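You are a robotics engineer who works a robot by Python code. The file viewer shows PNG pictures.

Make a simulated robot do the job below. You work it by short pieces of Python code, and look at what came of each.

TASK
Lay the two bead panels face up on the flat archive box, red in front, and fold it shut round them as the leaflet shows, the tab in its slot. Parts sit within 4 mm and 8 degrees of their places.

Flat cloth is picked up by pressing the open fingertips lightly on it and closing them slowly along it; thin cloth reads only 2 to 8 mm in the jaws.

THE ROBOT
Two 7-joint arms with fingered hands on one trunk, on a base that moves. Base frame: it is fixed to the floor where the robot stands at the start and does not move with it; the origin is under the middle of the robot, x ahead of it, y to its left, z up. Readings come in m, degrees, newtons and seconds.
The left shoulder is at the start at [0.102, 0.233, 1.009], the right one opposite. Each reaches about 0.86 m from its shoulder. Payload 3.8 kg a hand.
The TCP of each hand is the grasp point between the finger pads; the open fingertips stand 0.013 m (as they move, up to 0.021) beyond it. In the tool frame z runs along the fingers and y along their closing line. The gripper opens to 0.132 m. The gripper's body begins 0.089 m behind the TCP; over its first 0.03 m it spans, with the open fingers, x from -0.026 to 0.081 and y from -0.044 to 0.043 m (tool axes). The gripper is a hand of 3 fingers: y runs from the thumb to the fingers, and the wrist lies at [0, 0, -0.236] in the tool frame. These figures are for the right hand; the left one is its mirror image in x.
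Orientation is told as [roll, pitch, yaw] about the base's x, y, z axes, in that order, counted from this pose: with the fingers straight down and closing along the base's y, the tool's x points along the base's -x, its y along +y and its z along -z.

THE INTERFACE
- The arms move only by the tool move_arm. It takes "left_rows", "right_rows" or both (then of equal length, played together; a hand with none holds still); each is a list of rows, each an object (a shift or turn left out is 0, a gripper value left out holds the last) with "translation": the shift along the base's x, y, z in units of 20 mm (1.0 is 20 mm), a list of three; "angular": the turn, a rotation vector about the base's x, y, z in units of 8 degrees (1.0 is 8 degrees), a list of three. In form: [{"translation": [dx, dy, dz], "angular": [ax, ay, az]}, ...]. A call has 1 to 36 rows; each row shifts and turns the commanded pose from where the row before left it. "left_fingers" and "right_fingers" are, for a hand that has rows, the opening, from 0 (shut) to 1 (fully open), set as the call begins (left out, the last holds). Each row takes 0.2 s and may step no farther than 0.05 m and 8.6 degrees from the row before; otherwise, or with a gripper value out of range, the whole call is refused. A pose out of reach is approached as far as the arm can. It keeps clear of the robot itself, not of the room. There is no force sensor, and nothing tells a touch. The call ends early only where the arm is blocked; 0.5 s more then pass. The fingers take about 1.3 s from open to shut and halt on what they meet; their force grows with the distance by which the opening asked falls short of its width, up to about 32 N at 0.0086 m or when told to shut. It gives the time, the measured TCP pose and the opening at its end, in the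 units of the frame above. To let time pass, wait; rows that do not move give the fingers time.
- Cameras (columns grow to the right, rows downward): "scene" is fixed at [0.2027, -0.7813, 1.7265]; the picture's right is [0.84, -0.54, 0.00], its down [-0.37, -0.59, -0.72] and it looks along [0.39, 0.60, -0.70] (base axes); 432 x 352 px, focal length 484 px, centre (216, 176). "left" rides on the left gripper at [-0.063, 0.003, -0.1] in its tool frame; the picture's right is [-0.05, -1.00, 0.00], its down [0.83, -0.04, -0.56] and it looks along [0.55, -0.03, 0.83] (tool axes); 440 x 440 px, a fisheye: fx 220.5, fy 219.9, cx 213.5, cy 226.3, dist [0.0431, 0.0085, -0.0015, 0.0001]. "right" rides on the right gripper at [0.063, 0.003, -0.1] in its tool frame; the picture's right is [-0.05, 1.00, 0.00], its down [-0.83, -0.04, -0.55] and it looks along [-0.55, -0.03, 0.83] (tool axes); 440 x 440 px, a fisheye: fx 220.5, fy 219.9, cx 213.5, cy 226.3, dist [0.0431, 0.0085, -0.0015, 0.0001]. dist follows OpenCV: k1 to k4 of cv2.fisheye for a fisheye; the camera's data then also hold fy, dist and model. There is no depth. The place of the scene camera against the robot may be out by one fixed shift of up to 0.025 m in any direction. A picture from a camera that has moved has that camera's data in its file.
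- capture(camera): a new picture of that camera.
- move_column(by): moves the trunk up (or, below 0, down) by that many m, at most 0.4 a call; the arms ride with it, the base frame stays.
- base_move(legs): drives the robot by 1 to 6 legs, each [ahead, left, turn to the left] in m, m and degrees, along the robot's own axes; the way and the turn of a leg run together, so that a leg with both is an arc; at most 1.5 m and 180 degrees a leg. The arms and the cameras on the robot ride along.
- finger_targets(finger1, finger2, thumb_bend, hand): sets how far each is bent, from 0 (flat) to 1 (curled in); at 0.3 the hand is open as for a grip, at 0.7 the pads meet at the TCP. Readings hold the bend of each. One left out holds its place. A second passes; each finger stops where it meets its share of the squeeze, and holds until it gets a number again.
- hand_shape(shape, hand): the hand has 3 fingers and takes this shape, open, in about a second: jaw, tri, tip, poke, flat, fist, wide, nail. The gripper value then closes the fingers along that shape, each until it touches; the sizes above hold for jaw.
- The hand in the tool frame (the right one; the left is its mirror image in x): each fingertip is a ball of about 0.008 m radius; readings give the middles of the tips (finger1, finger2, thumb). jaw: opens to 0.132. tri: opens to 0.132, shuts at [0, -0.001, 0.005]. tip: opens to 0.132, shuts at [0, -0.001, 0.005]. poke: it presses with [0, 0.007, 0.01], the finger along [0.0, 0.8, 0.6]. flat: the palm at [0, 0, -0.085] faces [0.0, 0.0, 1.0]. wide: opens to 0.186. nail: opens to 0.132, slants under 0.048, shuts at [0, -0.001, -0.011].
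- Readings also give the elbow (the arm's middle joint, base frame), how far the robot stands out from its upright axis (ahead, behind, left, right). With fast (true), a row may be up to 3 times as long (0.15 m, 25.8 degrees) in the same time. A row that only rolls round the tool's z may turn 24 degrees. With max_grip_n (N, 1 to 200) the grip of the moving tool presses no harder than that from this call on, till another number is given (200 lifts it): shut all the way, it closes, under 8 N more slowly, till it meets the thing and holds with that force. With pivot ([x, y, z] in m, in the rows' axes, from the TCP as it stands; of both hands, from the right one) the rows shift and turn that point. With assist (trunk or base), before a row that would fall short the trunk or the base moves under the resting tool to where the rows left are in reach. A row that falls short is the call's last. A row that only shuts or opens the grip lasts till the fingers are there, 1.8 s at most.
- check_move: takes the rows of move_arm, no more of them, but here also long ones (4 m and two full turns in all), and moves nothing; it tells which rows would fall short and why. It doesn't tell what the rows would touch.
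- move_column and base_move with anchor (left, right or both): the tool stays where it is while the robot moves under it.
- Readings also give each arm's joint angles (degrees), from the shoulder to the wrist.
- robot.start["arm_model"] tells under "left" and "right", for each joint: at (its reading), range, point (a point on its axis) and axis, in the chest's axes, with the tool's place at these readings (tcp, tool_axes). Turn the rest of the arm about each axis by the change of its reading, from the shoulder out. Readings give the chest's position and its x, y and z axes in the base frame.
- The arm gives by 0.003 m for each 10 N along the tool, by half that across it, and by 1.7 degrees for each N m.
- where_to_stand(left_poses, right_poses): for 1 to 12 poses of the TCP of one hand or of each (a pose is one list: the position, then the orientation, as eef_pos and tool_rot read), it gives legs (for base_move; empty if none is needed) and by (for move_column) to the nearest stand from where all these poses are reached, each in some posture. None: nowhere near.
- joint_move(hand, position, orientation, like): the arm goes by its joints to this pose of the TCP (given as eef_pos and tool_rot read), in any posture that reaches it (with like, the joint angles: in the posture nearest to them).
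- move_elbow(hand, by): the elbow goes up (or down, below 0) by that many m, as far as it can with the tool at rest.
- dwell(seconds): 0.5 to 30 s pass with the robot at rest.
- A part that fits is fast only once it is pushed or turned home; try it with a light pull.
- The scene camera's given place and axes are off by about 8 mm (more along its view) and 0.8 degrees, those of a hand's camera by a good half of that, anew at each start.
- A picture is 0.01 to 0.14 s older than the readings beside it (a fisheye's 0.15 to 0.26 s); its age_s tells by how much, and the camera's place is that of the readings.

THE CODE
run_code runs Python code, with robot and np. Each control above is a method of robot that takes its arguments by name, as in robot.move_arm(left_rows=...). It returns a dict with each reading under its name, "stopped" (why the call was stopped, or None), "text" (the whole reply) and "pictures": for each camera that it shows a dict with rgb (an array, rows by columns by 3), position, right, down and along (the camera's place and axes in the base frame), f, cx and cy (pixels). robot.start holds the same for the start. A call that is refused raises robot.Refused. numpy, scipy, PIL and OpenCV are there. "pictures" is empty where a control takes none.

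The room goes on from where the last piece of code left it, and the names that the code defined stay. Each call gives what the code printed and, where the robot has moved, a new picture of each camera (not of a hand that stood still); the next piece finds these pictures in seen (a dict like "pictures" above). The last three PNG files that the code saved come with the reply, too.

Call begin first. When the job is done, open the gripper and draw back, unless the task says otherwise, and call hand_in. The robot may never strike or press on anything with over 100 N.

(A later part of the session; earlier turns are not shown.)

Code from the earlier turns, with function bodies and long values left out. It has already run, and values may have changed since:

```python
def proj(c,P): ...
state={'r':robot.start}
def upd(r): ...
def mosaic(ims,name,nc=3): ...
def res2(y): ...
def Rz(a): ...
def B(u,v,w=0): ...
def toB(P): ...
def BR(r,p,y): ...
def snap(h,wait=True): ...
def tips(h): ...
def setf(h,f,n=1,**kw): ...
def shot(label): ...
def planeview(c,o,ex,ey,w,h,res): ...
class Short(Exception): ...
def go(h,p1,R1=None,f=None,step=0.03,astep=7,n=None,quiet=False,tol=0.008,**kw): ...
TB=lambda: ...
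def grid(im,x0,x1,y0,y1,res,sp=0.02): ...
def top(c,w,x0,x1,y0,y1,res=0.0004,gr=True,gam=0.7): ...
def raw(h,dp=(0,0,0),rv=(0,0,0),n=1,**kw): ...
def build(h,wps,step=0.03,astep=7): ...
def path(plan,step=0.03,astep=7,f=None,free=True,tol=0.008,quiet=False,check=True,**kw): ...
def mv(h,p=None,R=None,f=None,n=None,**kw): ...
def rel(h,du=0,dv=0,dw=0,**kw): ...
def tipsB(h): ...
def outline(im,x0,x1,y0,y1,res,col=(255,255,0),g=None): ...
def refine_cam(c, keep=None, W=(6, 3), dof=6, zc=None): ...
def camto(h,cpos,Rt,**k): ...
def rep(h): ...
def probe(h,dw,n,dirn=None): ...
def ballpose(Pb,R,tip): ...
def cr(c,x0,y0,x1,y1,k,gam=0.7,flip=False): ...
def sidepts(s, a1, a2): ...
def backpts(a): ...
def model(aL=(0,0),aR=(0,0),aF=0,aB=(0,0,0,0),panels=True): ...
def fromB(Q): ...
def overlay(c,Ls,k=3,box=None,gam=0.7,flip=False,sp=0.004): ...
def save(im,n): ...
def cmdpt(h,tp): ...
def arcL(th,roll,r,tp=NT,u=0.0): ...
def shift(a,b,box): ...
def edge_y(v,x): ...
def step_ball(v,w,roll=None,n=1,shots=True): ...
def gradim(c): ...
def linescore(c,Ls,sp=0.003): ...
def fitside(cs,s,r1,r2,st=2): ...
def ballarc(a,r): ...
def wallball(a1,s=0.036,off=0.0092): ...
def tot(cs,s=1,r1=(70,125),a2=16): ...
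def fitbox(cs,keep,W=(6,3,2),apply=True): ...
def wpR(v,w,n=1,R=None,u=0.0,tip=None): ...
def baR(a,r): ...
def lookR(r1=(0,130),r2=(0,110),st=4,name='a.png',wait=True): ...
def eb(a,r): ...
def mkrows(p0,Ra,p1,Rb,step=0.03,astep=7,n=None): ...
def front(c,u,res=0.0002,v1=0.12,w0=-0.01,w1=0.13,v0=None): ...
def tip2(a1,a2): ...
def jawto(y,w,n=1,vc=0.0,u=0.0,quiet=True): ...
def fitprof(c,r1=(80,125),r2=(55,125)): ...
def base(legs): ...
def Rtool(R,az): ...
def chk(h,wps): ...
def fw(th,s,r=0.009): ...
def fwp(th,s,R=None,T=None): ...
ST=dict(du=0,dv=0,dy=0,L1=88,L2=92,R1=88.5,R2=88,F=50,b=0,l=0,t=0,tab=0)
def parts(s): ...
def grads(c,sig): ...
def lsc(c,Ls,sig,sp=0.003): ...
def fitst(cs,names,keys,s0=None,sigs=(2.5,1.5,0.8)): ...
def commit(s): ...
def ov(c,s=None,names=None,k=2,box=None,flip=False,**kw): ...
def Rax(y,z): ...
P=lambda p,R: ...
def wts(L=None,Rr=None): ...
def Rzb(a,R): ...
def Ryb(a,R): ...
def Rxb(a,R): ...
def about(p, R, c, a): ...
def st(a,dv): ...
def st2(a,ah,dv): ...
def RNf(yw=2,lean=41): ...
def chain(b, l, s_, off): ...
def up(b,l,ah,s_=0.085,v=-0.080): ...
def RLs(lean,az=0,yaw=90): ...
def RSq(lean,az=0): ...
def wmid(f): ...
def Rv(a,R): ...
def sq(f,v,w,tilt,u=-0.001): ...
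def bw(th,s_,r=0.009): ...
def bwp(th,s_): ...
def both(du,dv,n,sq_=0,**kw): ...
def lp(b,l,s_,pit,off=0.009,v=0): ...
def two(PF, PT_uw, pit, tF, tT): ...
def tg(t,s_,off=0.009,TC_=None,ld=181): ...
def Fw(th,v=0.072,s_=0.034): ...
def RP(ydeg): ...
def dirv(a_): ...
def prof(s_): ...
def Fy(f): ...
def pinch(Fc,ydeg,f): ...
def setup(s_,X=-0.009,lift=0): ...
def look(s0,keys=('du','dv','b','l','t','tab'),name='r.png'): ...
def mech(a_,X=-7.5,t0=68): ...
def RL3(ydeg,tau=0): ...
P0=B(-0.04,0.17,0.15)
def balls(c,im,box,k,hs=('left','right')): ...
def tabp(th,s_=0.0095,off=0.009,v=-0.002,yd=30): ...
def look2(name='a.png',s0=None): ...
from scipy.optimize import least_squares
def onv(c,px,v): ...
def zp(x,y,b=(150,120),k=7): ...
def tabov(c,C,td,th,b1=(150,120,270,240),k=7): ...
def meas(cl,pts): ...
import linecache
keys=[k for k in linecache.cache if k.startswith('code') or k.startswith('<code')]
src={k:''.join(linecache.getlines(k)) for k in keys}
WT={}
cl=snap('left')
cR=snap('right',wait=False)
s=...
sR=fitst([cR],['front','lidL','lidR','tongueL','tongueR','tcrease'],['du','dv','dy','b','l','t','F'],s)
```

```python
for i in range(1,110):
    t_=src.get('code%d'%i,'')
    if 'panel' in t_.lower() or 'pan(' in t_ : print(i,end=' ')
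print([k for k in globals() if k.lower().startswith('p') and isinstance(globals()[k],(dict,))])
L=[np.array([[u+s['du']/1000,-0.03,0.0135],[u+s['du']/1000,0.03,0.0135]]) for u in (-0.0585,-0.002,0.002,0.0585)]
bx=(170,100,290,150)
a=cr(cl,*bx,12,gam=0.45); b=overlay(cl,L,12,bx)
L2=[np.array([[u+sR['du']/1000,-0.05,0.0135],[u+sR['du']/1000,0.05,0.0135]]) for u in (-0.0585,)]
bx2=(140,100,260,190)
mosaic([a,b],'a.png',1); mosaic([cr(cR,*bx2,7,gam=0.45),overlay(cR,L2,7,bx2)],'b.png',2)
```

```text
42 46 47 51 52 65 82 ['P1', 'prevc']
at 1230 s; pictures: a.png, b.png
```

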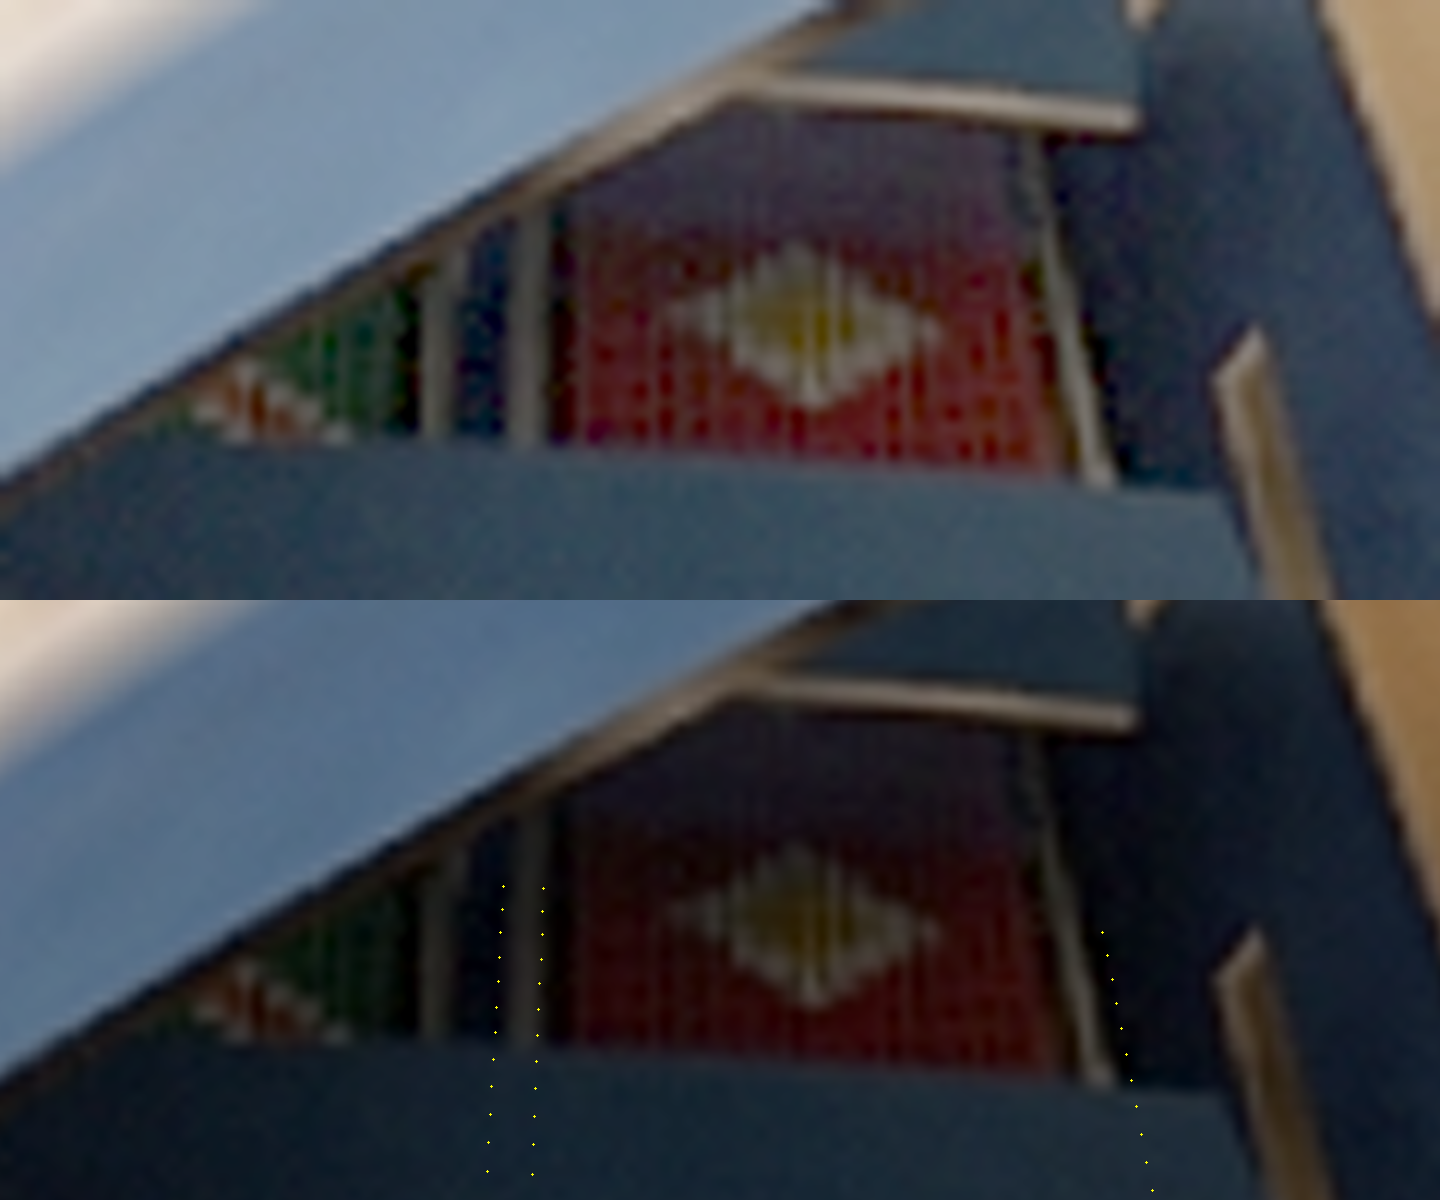

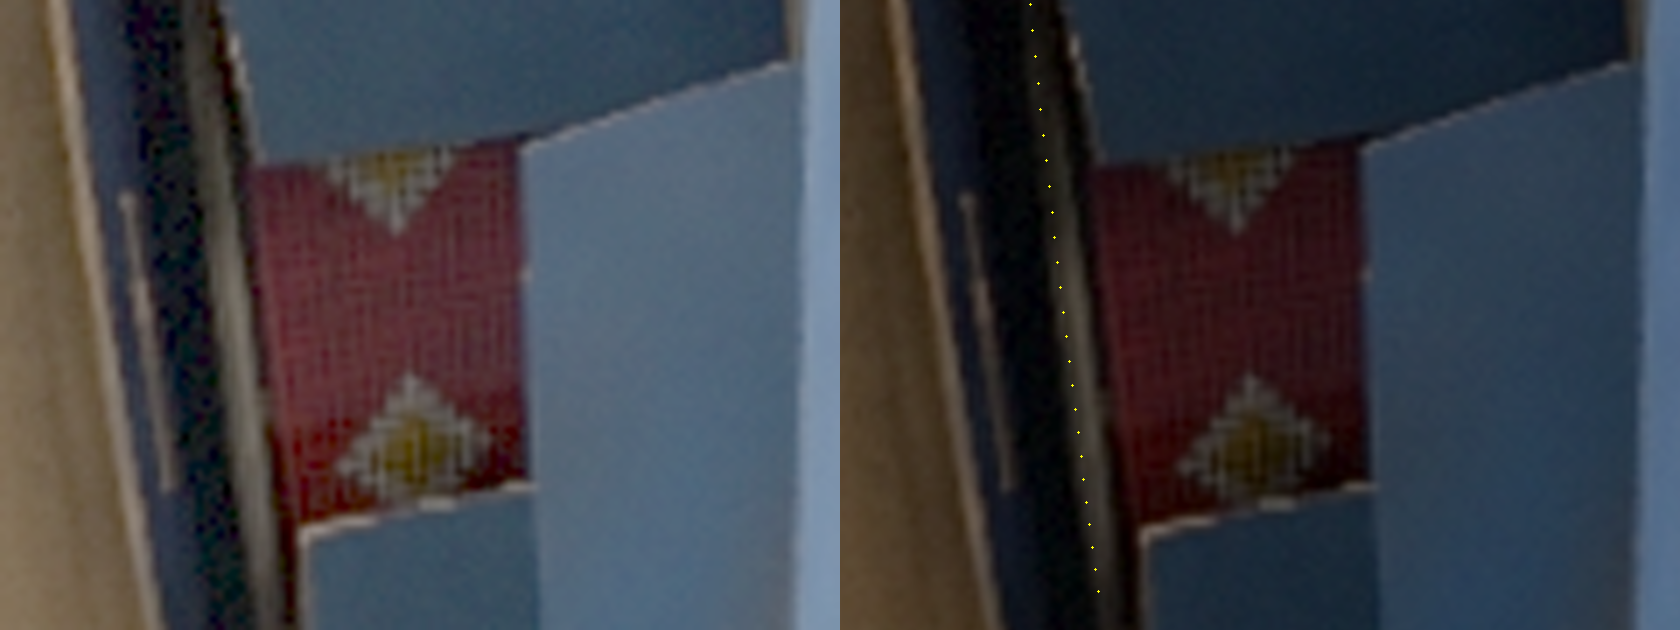

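```python
print(src['code82'][:1500]); print(src['code65'][:1200])
s2=fitst([cl],['Lwbot','Lwf','Lwb','Lflap','Rflap'],['du','dv','dy','L1','L2','R1','R2'],dict(s))
save(ov(cl,s2,['Lwbot','Lwf','Lwb','Lflap','Rflap','fbot'],k=7,box=(110,90,320,230)),'a.png')
def onw(c,px,w):
    r=least_squares(lambda x: proj(c,B(x[0],x[1],w)[None])[0]-np.array(px),[0,0]); return r.x
for nm,pts in (('red front',((1050,200),(1118,480))),('red back',((520,220),(508,440))),('green front',((470,260),(455,430))),('diamond',((805,325),))):
    print(nm,[((onw(cl,zp(*p_,b=(170,100),k=12),0.0135)*1000)-[s2['du'],s2['dv']]).round(1) for p_ in pts])
```

```text
probe('left',-0.0015,6); print(tipsB('left')*1000)
c0=snap('left'); cr0=snap('right',False)
rel('left',du=-0.015,n=4,free=False)
c1=snap('left'); cr1=snap('right',False)
print('panel in hand cam',shift(c0,c1,(170,110,260,245)),'table',shift(c0,c1,(5,60,50,200)))
save(np.hstack([cr(k,100,130,340,340,3,flip=True) for k in (cr0,cr1)]),'a.png')


{'du': 0.1, 'dv': 2.8, 'dy': 0.9, 'L1': 93.3, 'L2': 90.7, 'R1': 117.8, 'R2': 50.3}
red front [array([-56.8, -56.5]), array([-58.4,  -8.5])]
red back [array([ -0.5, -44.8]), array([-0.5, -7.7])]
green front [array([  4.3, -37.1]), array([ 4.5, -8.9])]
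diamond [array([-29.2, -29.2])]
at 1230 s; pictures: a.png
```

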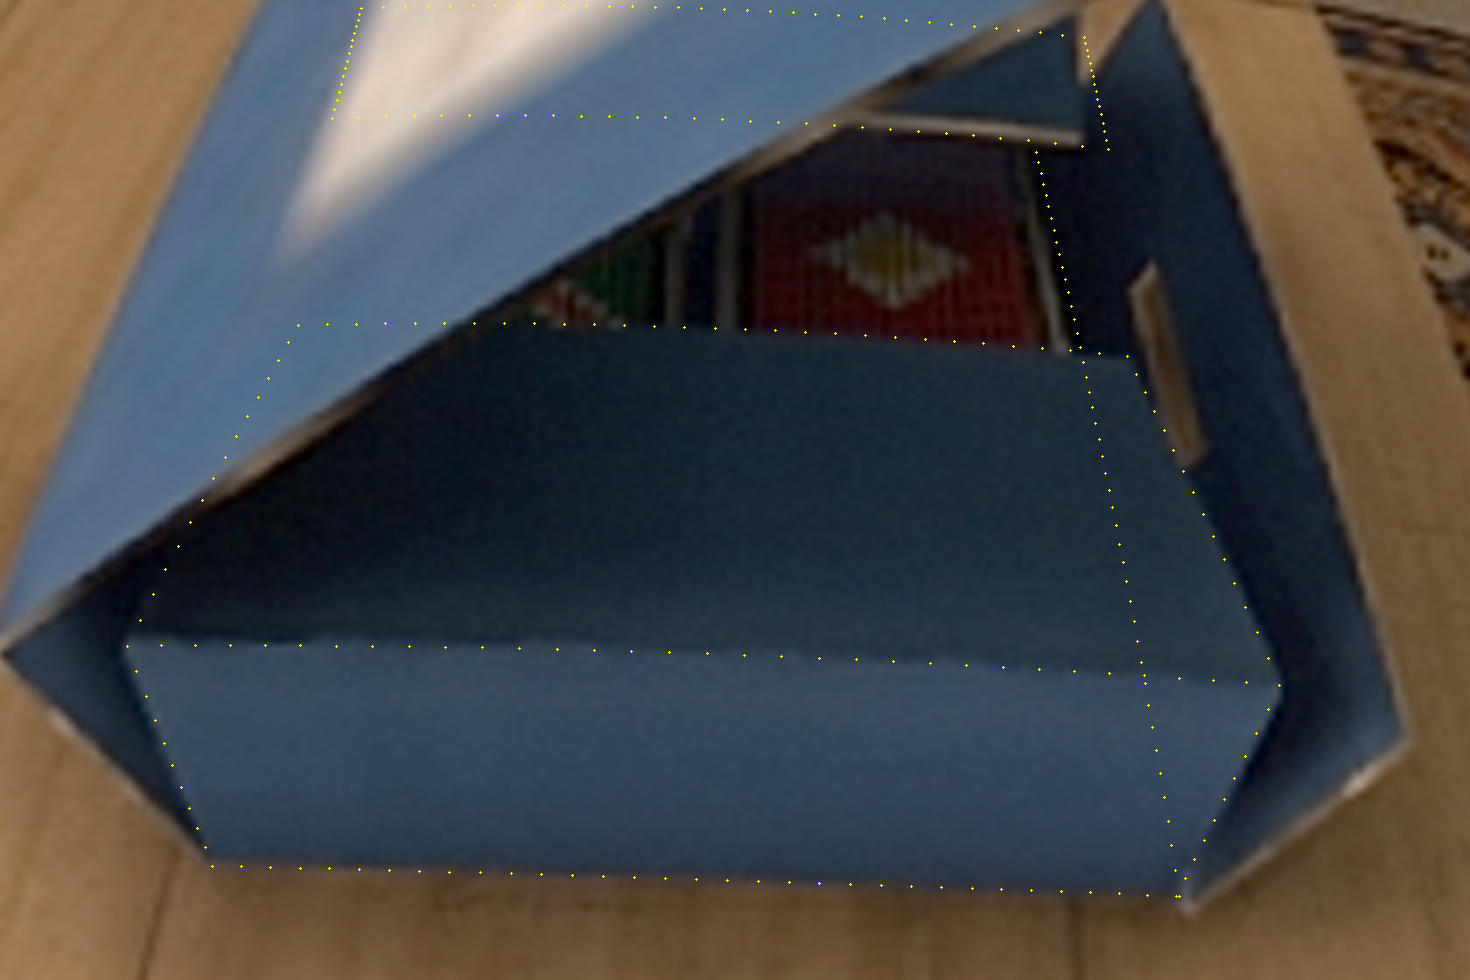

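```python
print([((onw(cR,zp(*p_,b=(140,100),k=7),0.0135)*1000)).round(1) for p_ in ((392,160),(415,445))],[((onw(cR,zp(*p_,b=(140,100),k=7),0.045)*1000)).round(1) for p_ in ((255,168),(303,538))])
ST.update(b=69,l=75,t=67,F=71)
path({'left':[(B(0.0006,0.105,0.042),RSq(62),4),(B(0.0006,0.073,0.028),RSq(62),5)]})
setf('left',0.86,n=2,max_grip_n=14)
setf('left',0.80,n=2)
rep('left'); print((tipsB('left')*1000).round(1))
cl=snap('left'); cR=snap('right',wait=False)
s=fitst([cl],['front','backL','lidL','lidR','tongueL','tongueR','Lwbot','Lwf'],['du','dv','b','l','t','F'],dict(ST,b=73,F=74))
mosaic([ov(cl,s,k=2),ov(cR,s,k=2)],'a.png',2)
```

```text
[array([-27.4,  18.3]), array([-27. , -29.8])] [array([-57.5,  23.7]), array([-56.3, -30.2])]
left B [ 0.5 71.6 27.7] [  0.  -62.  -90.3] gap 0.1859 err [-0.1 -1.4 -0.3] [-0.  -0.  -0.3] elb [-256.  432.  120.]
left B [ 0.8 73.  27.9] [  0.4 -62.  -90.4] gap 0.1638 err [0.2 0.5 0. ] [-0.  -0.2  0.1] elb [-256.  432.  120.]
[[ 88.6  71.   40.5]
 [ 85.5  81.3  19.1]
 [-86.5  76.7  29.8]]
{'du': -4.5, 'dv': 1.4, 'b': 71.4, 'l': 76.5, 't': 58.7, 'F': 82.3}
at 1234 s; pictures: scene, left, a.png
```

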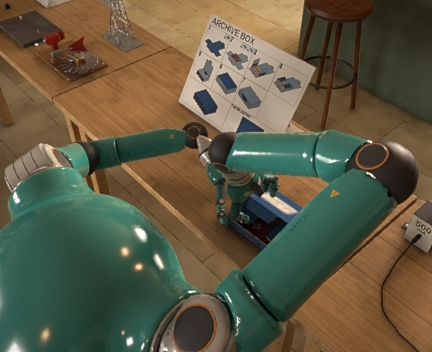

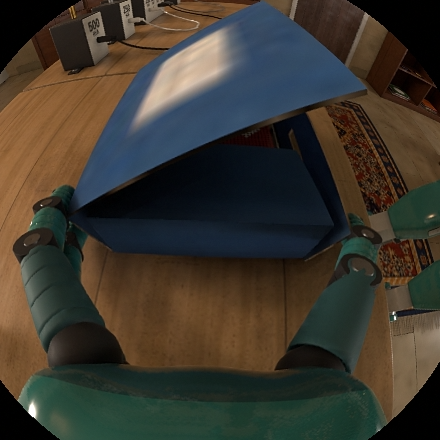

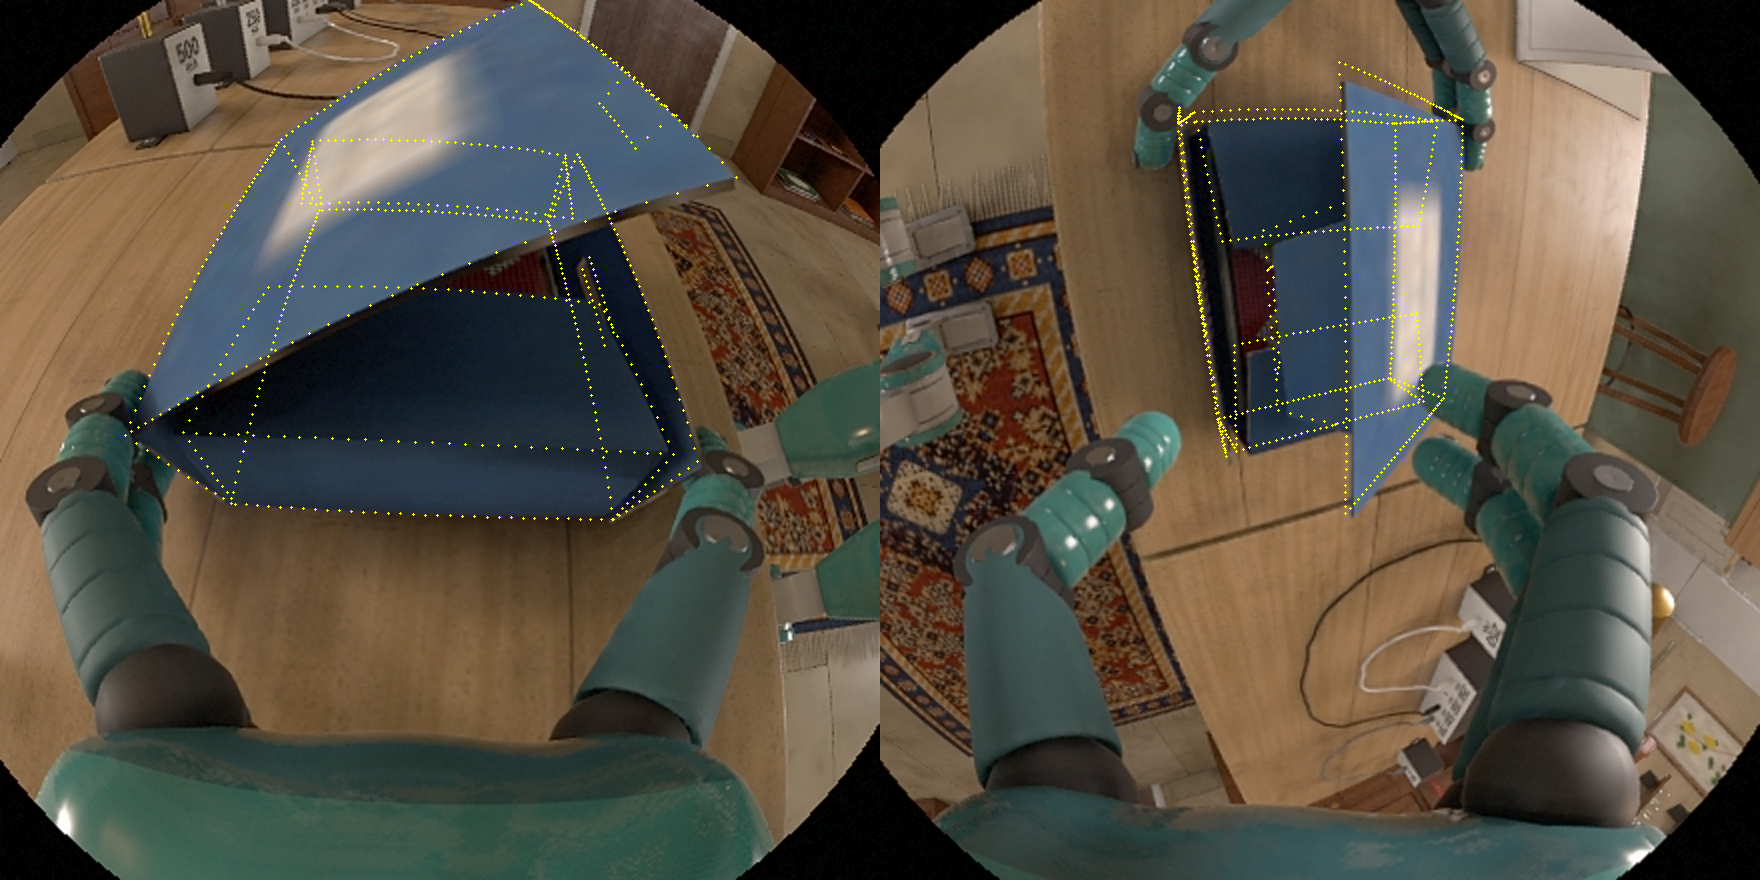

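```python
rep('left'); print((tipsB('left')*1000).round(1),state['r']['left_bend'])
setf('left',0.76,n=3); upd(robot.dwell(seconds=1))
rep('left'); print((tipsB('left')*1000).round(1),state['r']['left_bend'])
cl=snap('left'); cR=snap('right',wait=False)
nmS=['front','backL','lidL','lidR','Lwbot','Lwf','Lwb']
s=fitst([cl],nmS,['du','dv','dy','b','l','F'],dict(ST,b=78,F=85,du=-3))
mosaic([ov(cl,s,k=2),ov(cR,s,k=2)],'a.png',2)
```

```text
left B [ 0.9 73.  27.9] [  0.4 -62.  -90.6] gap 0.1636 err [0.3 0.5 0. ] [-0.  -0.2 -0.1] elb [-259.  433.  124.]
[[ 87.4  69.9  40.6]
 [ 85.6  81.   19.1]
 [-86.4  76.9  29.8]] [0.18, 0.2, 0.07]
left B [ 0.7 73.  27.9] [  0.4 -62.  -90.4] gap 0.1575 err [0.1 0.5 0. ] [-0.  -0.2  0.1] elb [-259.  431.  121.]
[[ 83.7  68.5  39.4]
 [ 82.6  79.1  17.4]
 [-84.6  75.8  29.2]] [0.22, 0.23, 0.11]
{'du': -2.6, 'dv': 0.4, 'dy': 0.6, 'b': 78.2, 'l': 75.5, 'F': 83.0}
at 1237 s; pictures: scene, left, a.png
```

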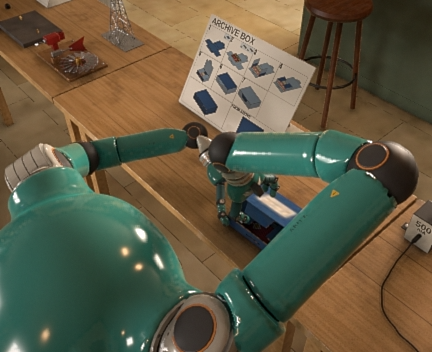

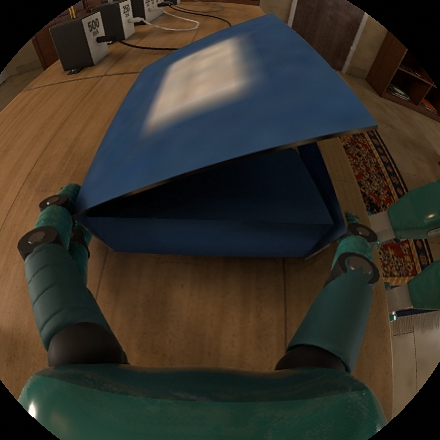

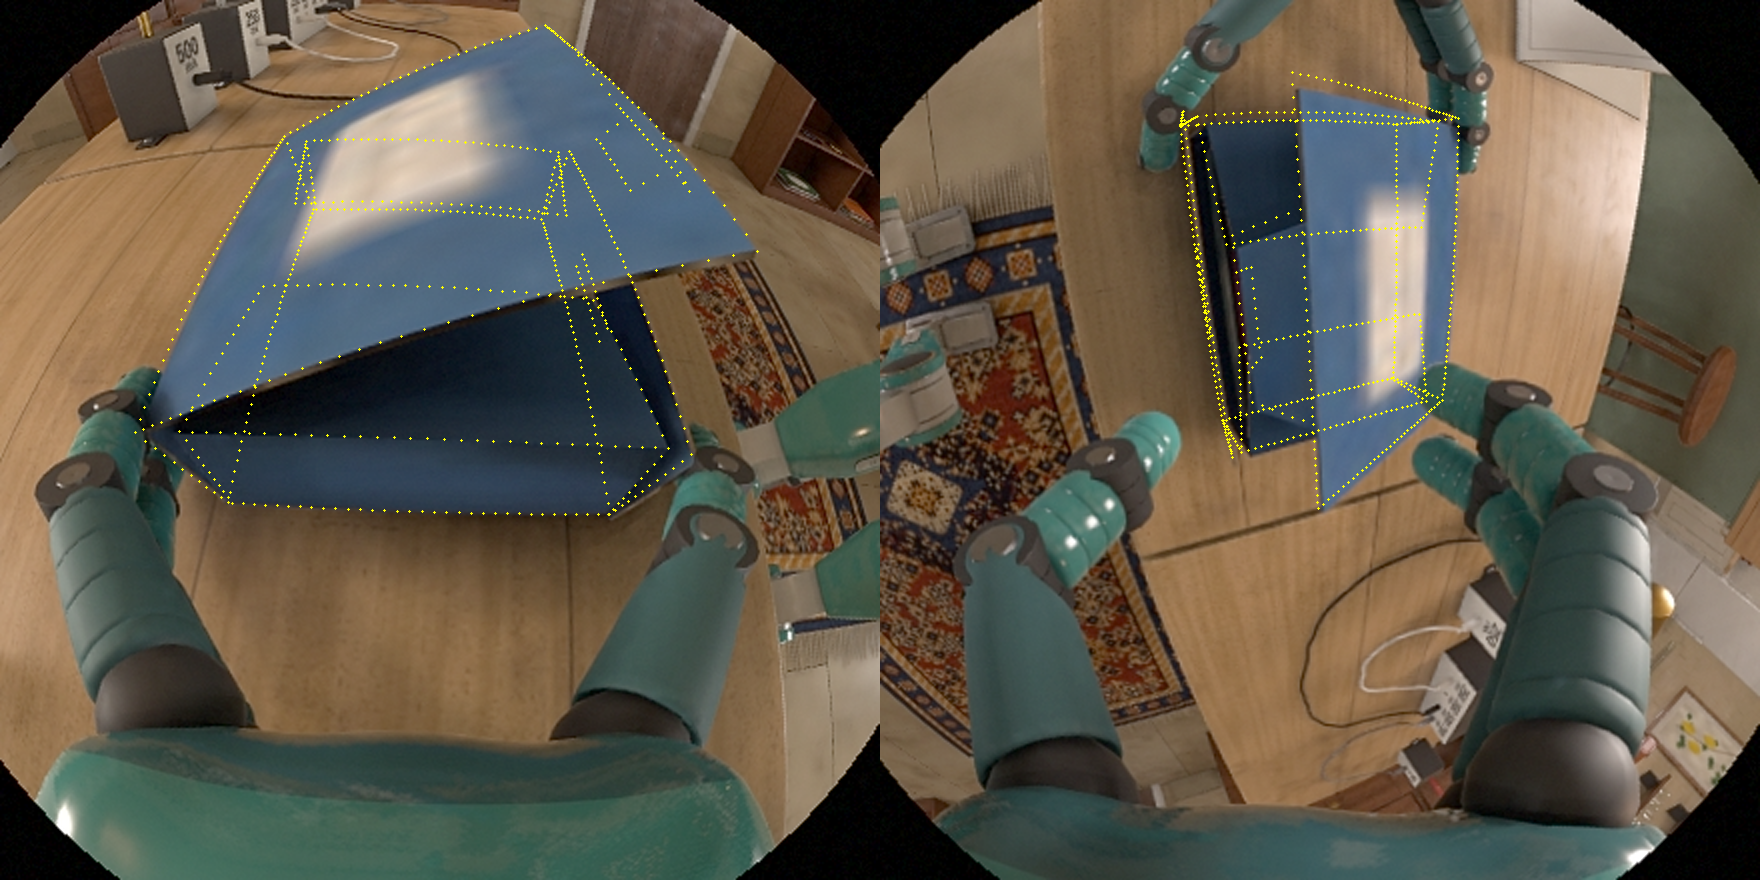

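```python
for f_ in (0.71,0.66):
    setf('left',f_,n=3); upd(robot.dwell(seconds=1))
    rep('left'); print((tipsB('left')*1000).round(1),state['r']['left_bend'])
    cl=snap('left',wait=False)
    s=fitst([cl],nmS,['du','dv','dy','b','l','F'],dict(s,b=s['b']+4,F=min(90,s['F']+3)))
cR=snap('right',wait=False)
mosaic([ov(cl,s,k=2),ov(cR,s,k=2)],'a.png',2)
```

```text
left B [ 0.8 72.9 27.9] [  0.4 -62.  -90.4] gap 0.1573 err [0.2 0.4 0. ] [-0.  -0.2  0.1] elb [-259.  431.  121.]
[[ 82.8  67.3  39. ]
 [ 82.8  78.7  17.7]
 [-83.6  74.9  28.2]] [0.23, 0.24, 0.11]
{'du': -2.8, 'dv': -0.0, 'dy': 0.8, 'b': 80.0, 'l': 75.4, 'F': 83.7}
left B [ 0.6 72.8 27.9] [  0.3 -62.  -90.4] gap 0.1546 err [0.1 0.3 0. ] [-0.  -0.1 -0. ] elb [-259.  431.  121.]
[[ 82.7  67.1  39. ]
 [ 80.   77.7  16.9]
 [-82.7  73.7  28.5]] [0.23, 0.25, 0.13]
{'du': -1.5, 'dv': -0.7, 'dy': 1.1, 'b': 80.8, 'l': 75.8, 'F': 86.0}
at 1241 s; pictures: scene, a.png
```

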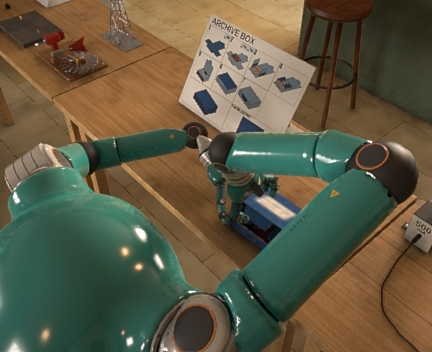

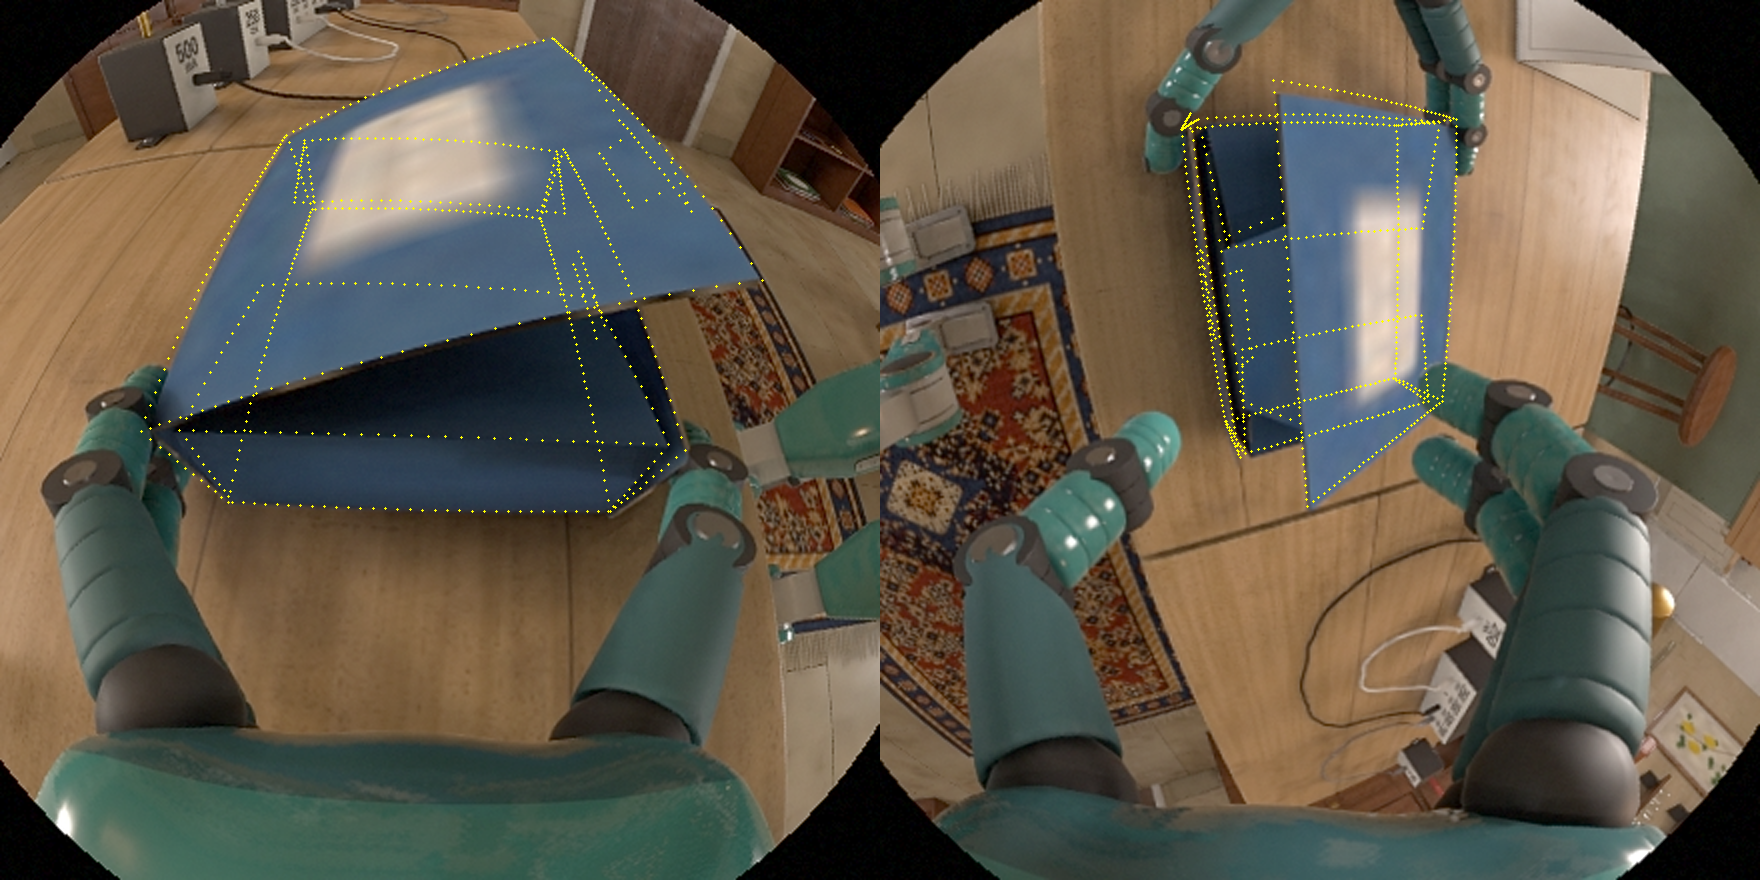

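```python
setf('left',0.62,n=3,max_grip_n=24); upd(robot.dwell(seconds=2))
rep('left'); print((tipsB('left')*1000).round(1),state['r']['left_bend'])
cl=snap('left',wait=False)
s=fitst([cl],nmS,['du','dv','dy','b','l','F'],dict(s,b=s['b']+4,F=min(90,s['F']+2)))
cR=snap('right',wait=False)
mosaic([ov(cl,s,k=2),ov(cR,s,k=2)],'a.png',2)
```

```text
left B [ 0.8 72.9 27.8] [  0.2 -62.  -90.3] gap 0.1519 err [ 0.2  0.4 -0.1] [-0.  -0.1 -0. ] elb [-259.  431.  121.]
[[ 80.9  65.5  37.9]
 [ 80.6  77.2  16.8]
 [-82.5  73.7  28.5]] [0.25, 0.25, 0.14]
{'du': -1.7, 'dv': -1.1, 'dy': 1.1, 'b': 82.5, 'l': 75.9, 'F': 86.4}
at 1244 s; pictures: scene, a.png
```

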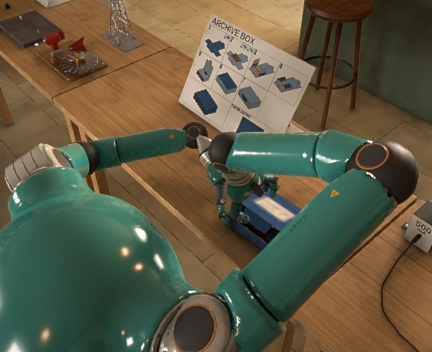

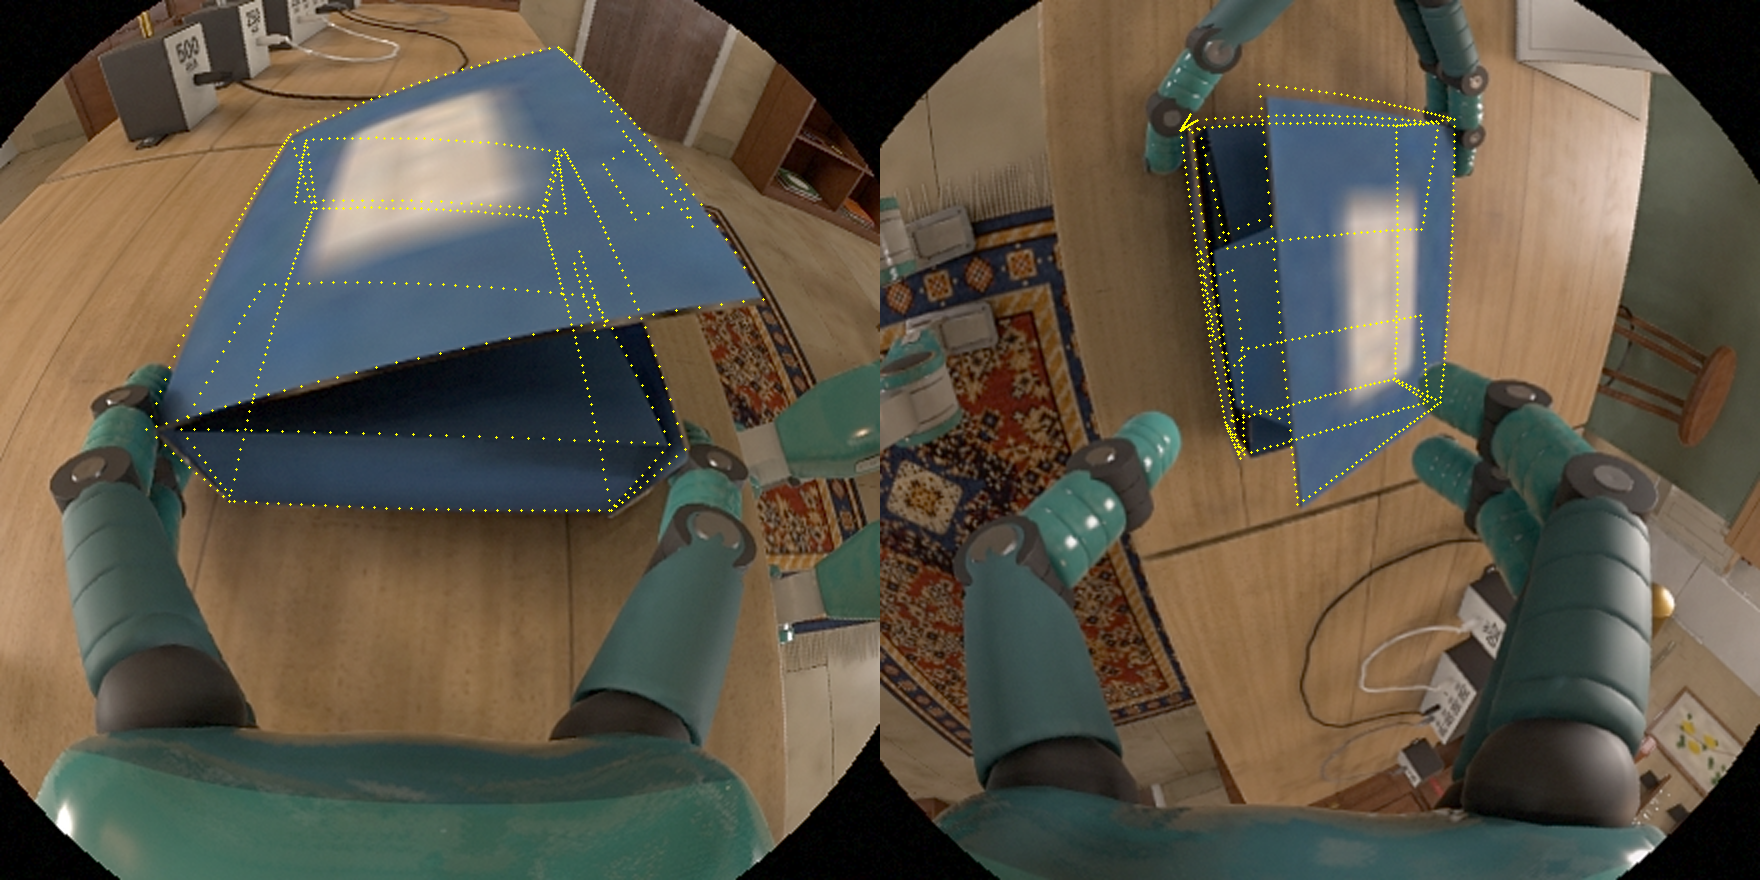

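```python
setf('left',0.0,n=3,max_grip_n=24); upd(robot.dwell(seconds=2))
rep('left'); print((tipsB('left')*1000).round(1),state['r']['left_bend'])
print(state['r']['text'][-600:])
cl=snap('left',wait=False)
s=fitst([cl],nmS,['du','dv','dy','b','l','F'],dict(s,b=s['b']+4,F=min(90,s['F']+2)))
cR=snap('right',wait=False)
mosaic([ov(cl,s,k=2),ov(cR,s,k=2)],'a.png',2)
```

```text
left B [ 1.3 72.7 28.2] [  0.8 -61.9 -90.7] gap 0.1296 err [0.8 0.2 0.3] [ 0.1 -0.4  0.1] elb [-259.  431.  120.]
[[ 72.8  62.5  37.6]
 [ 71.   72.8  15.5]
 [-75.6  69.8  25.7]] [0.31, 0.32, 0.31]
f_pos: [0.6626, -0.2245, 0.9195]
right_tool_rot: [24.1, 0.1, -78.6]
right_finger_gap: 0.0661
right_shape: jaw
right_bend: [0.5, 0.5, 0.5]
right_fingertips: [[0.0125, 0.0397, 0.0055], [-0.0118, 0.0401, 0.0049], [0.0, -0.0421, 0.0046]]
right_joint angles: [142.8, 43.5, -98.5, 123.8, 84.9, -71.3, 110.1]
right_elbow: [0.6431, -0.5104, 1.252]
trunk travel left (down, up): [-0.383, 0.098]
robot x, y, heading: [0.2383, -0.3044, 10.2]
stands out: [0.59, 0.28, 0.522, 0.345]
chest position: [0.2747, -0.2968, 1.0818]
chest axes: [[0.8853, 0.1555, -0.4382], [-0.173, 0.9849, 0.0], [0.4316, 0.0758, 0.8989]]
{'du': -1.3, 'dv': -3.6, 'dy': 2.2, 'b': 88.1, 'l': 75.3, 'F': 94.1}
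at 1247 s; pictures: scene, left, a.png
```

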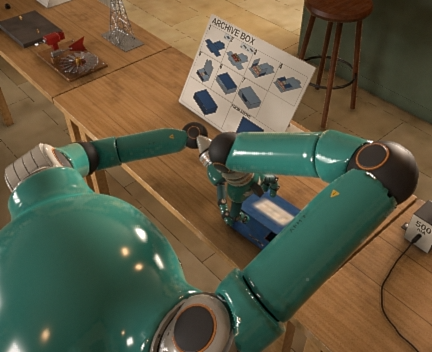

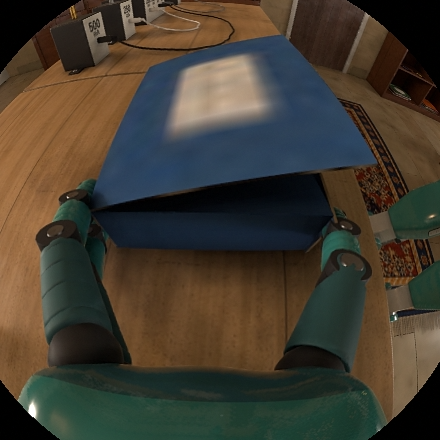

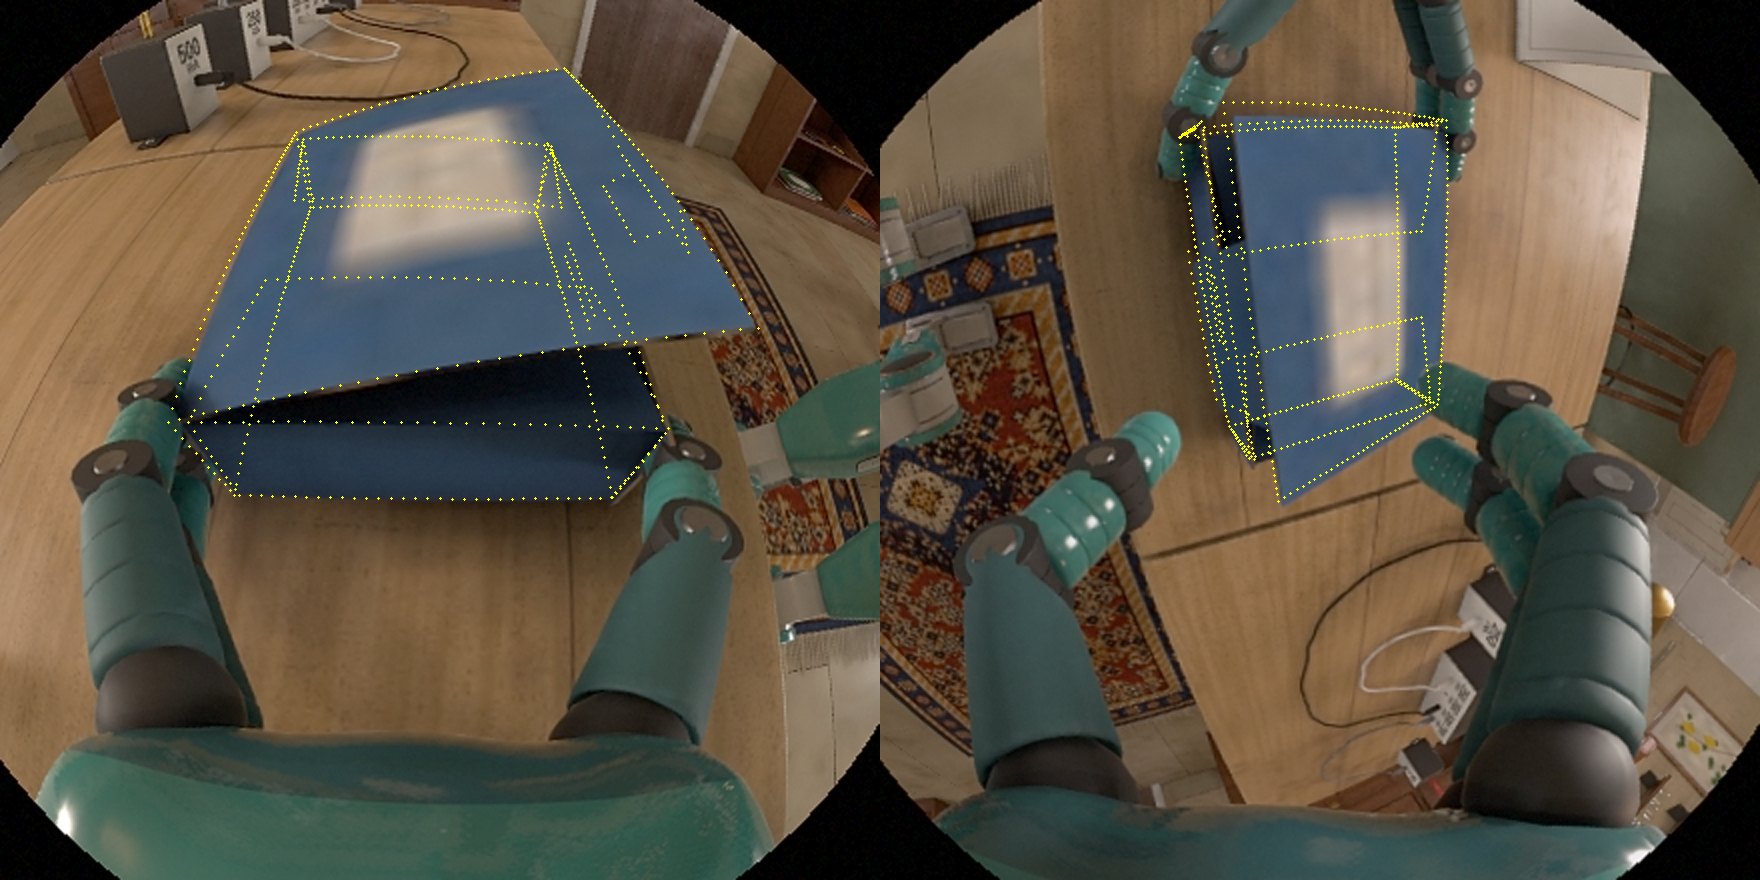

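```python
sR=fitst([cR],['front','fbot','lidL','lidR','tongueL','tongueR','tcrease'],['du','dv','dy','b','l','t'],dict(s,F=90))
s_l=dict(s)
mv('right',B(-0.10,-0.02,0.15),Ryb(-15,BR(0,0,-45)),f=0.3)
mv('right',B(-0.125,-0.04,0.10),BR(0,-15,0))
print(chk('right',[(B(-0.125,-0.06,0.04),BR(0,-33,25))])[:200])
mv('right',B(-0.125,-0.06,0.04),BR(0,-33,25))
cR=snap('right')
sR=fitst([cR],['front','fbot','slot','lidL','lidR','tongueL','tongueR','tcrease','tab'],['du','dv','dy','b','l','t','F'],sR)
mosaic([cr(cR,0,0,440,440,2,flip=True),ov(cR,sR,k=2,flip=True)],'a.png',2)
```

```text
{'du': -0.2, 'dv': -9.3, 'dy': 1.6, 'b': 86.0, 'l': 78.0, 't': 63.0}
right B [-99.5 -19.9 149.7] [ 10.8 -10.7 -46.4] gap 0.0392 err [ 0.5  0.1 -0.3] [-0.1 -0.2 -0.4] elb [-145. -300.  486.]
right B [-125.6  -39.9  100.1] [ -0.2 -15.2   0.3] gap 0.0392 err [-0.6  0.1  0.1] [-0.2 -0.2  0.3] elb [-139. -299.  465.]
every row is in reach
right fingertips at the last pose, as now bent (base frame): [[0.601, -0.266, 0.79], [0.618, -0.254, 0.803], [0.642, -0.305, 0.797]]
right B [-125.4  -61.    39.8] [  0.2 -32.9  24.7] gap 0.0392 err [-0.4 -1.  -0.2] [ 0.1  0.2 -0.2] elb [-166. -188.  517.]
{'du': -6.1, 'dv': -5.0, 'dy': 2.2, 'b': 84.3, 'l': 79.4, 't': 66.6, 'F': 87.4}
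at 1253 s; pictures: scene, right, a.png
```

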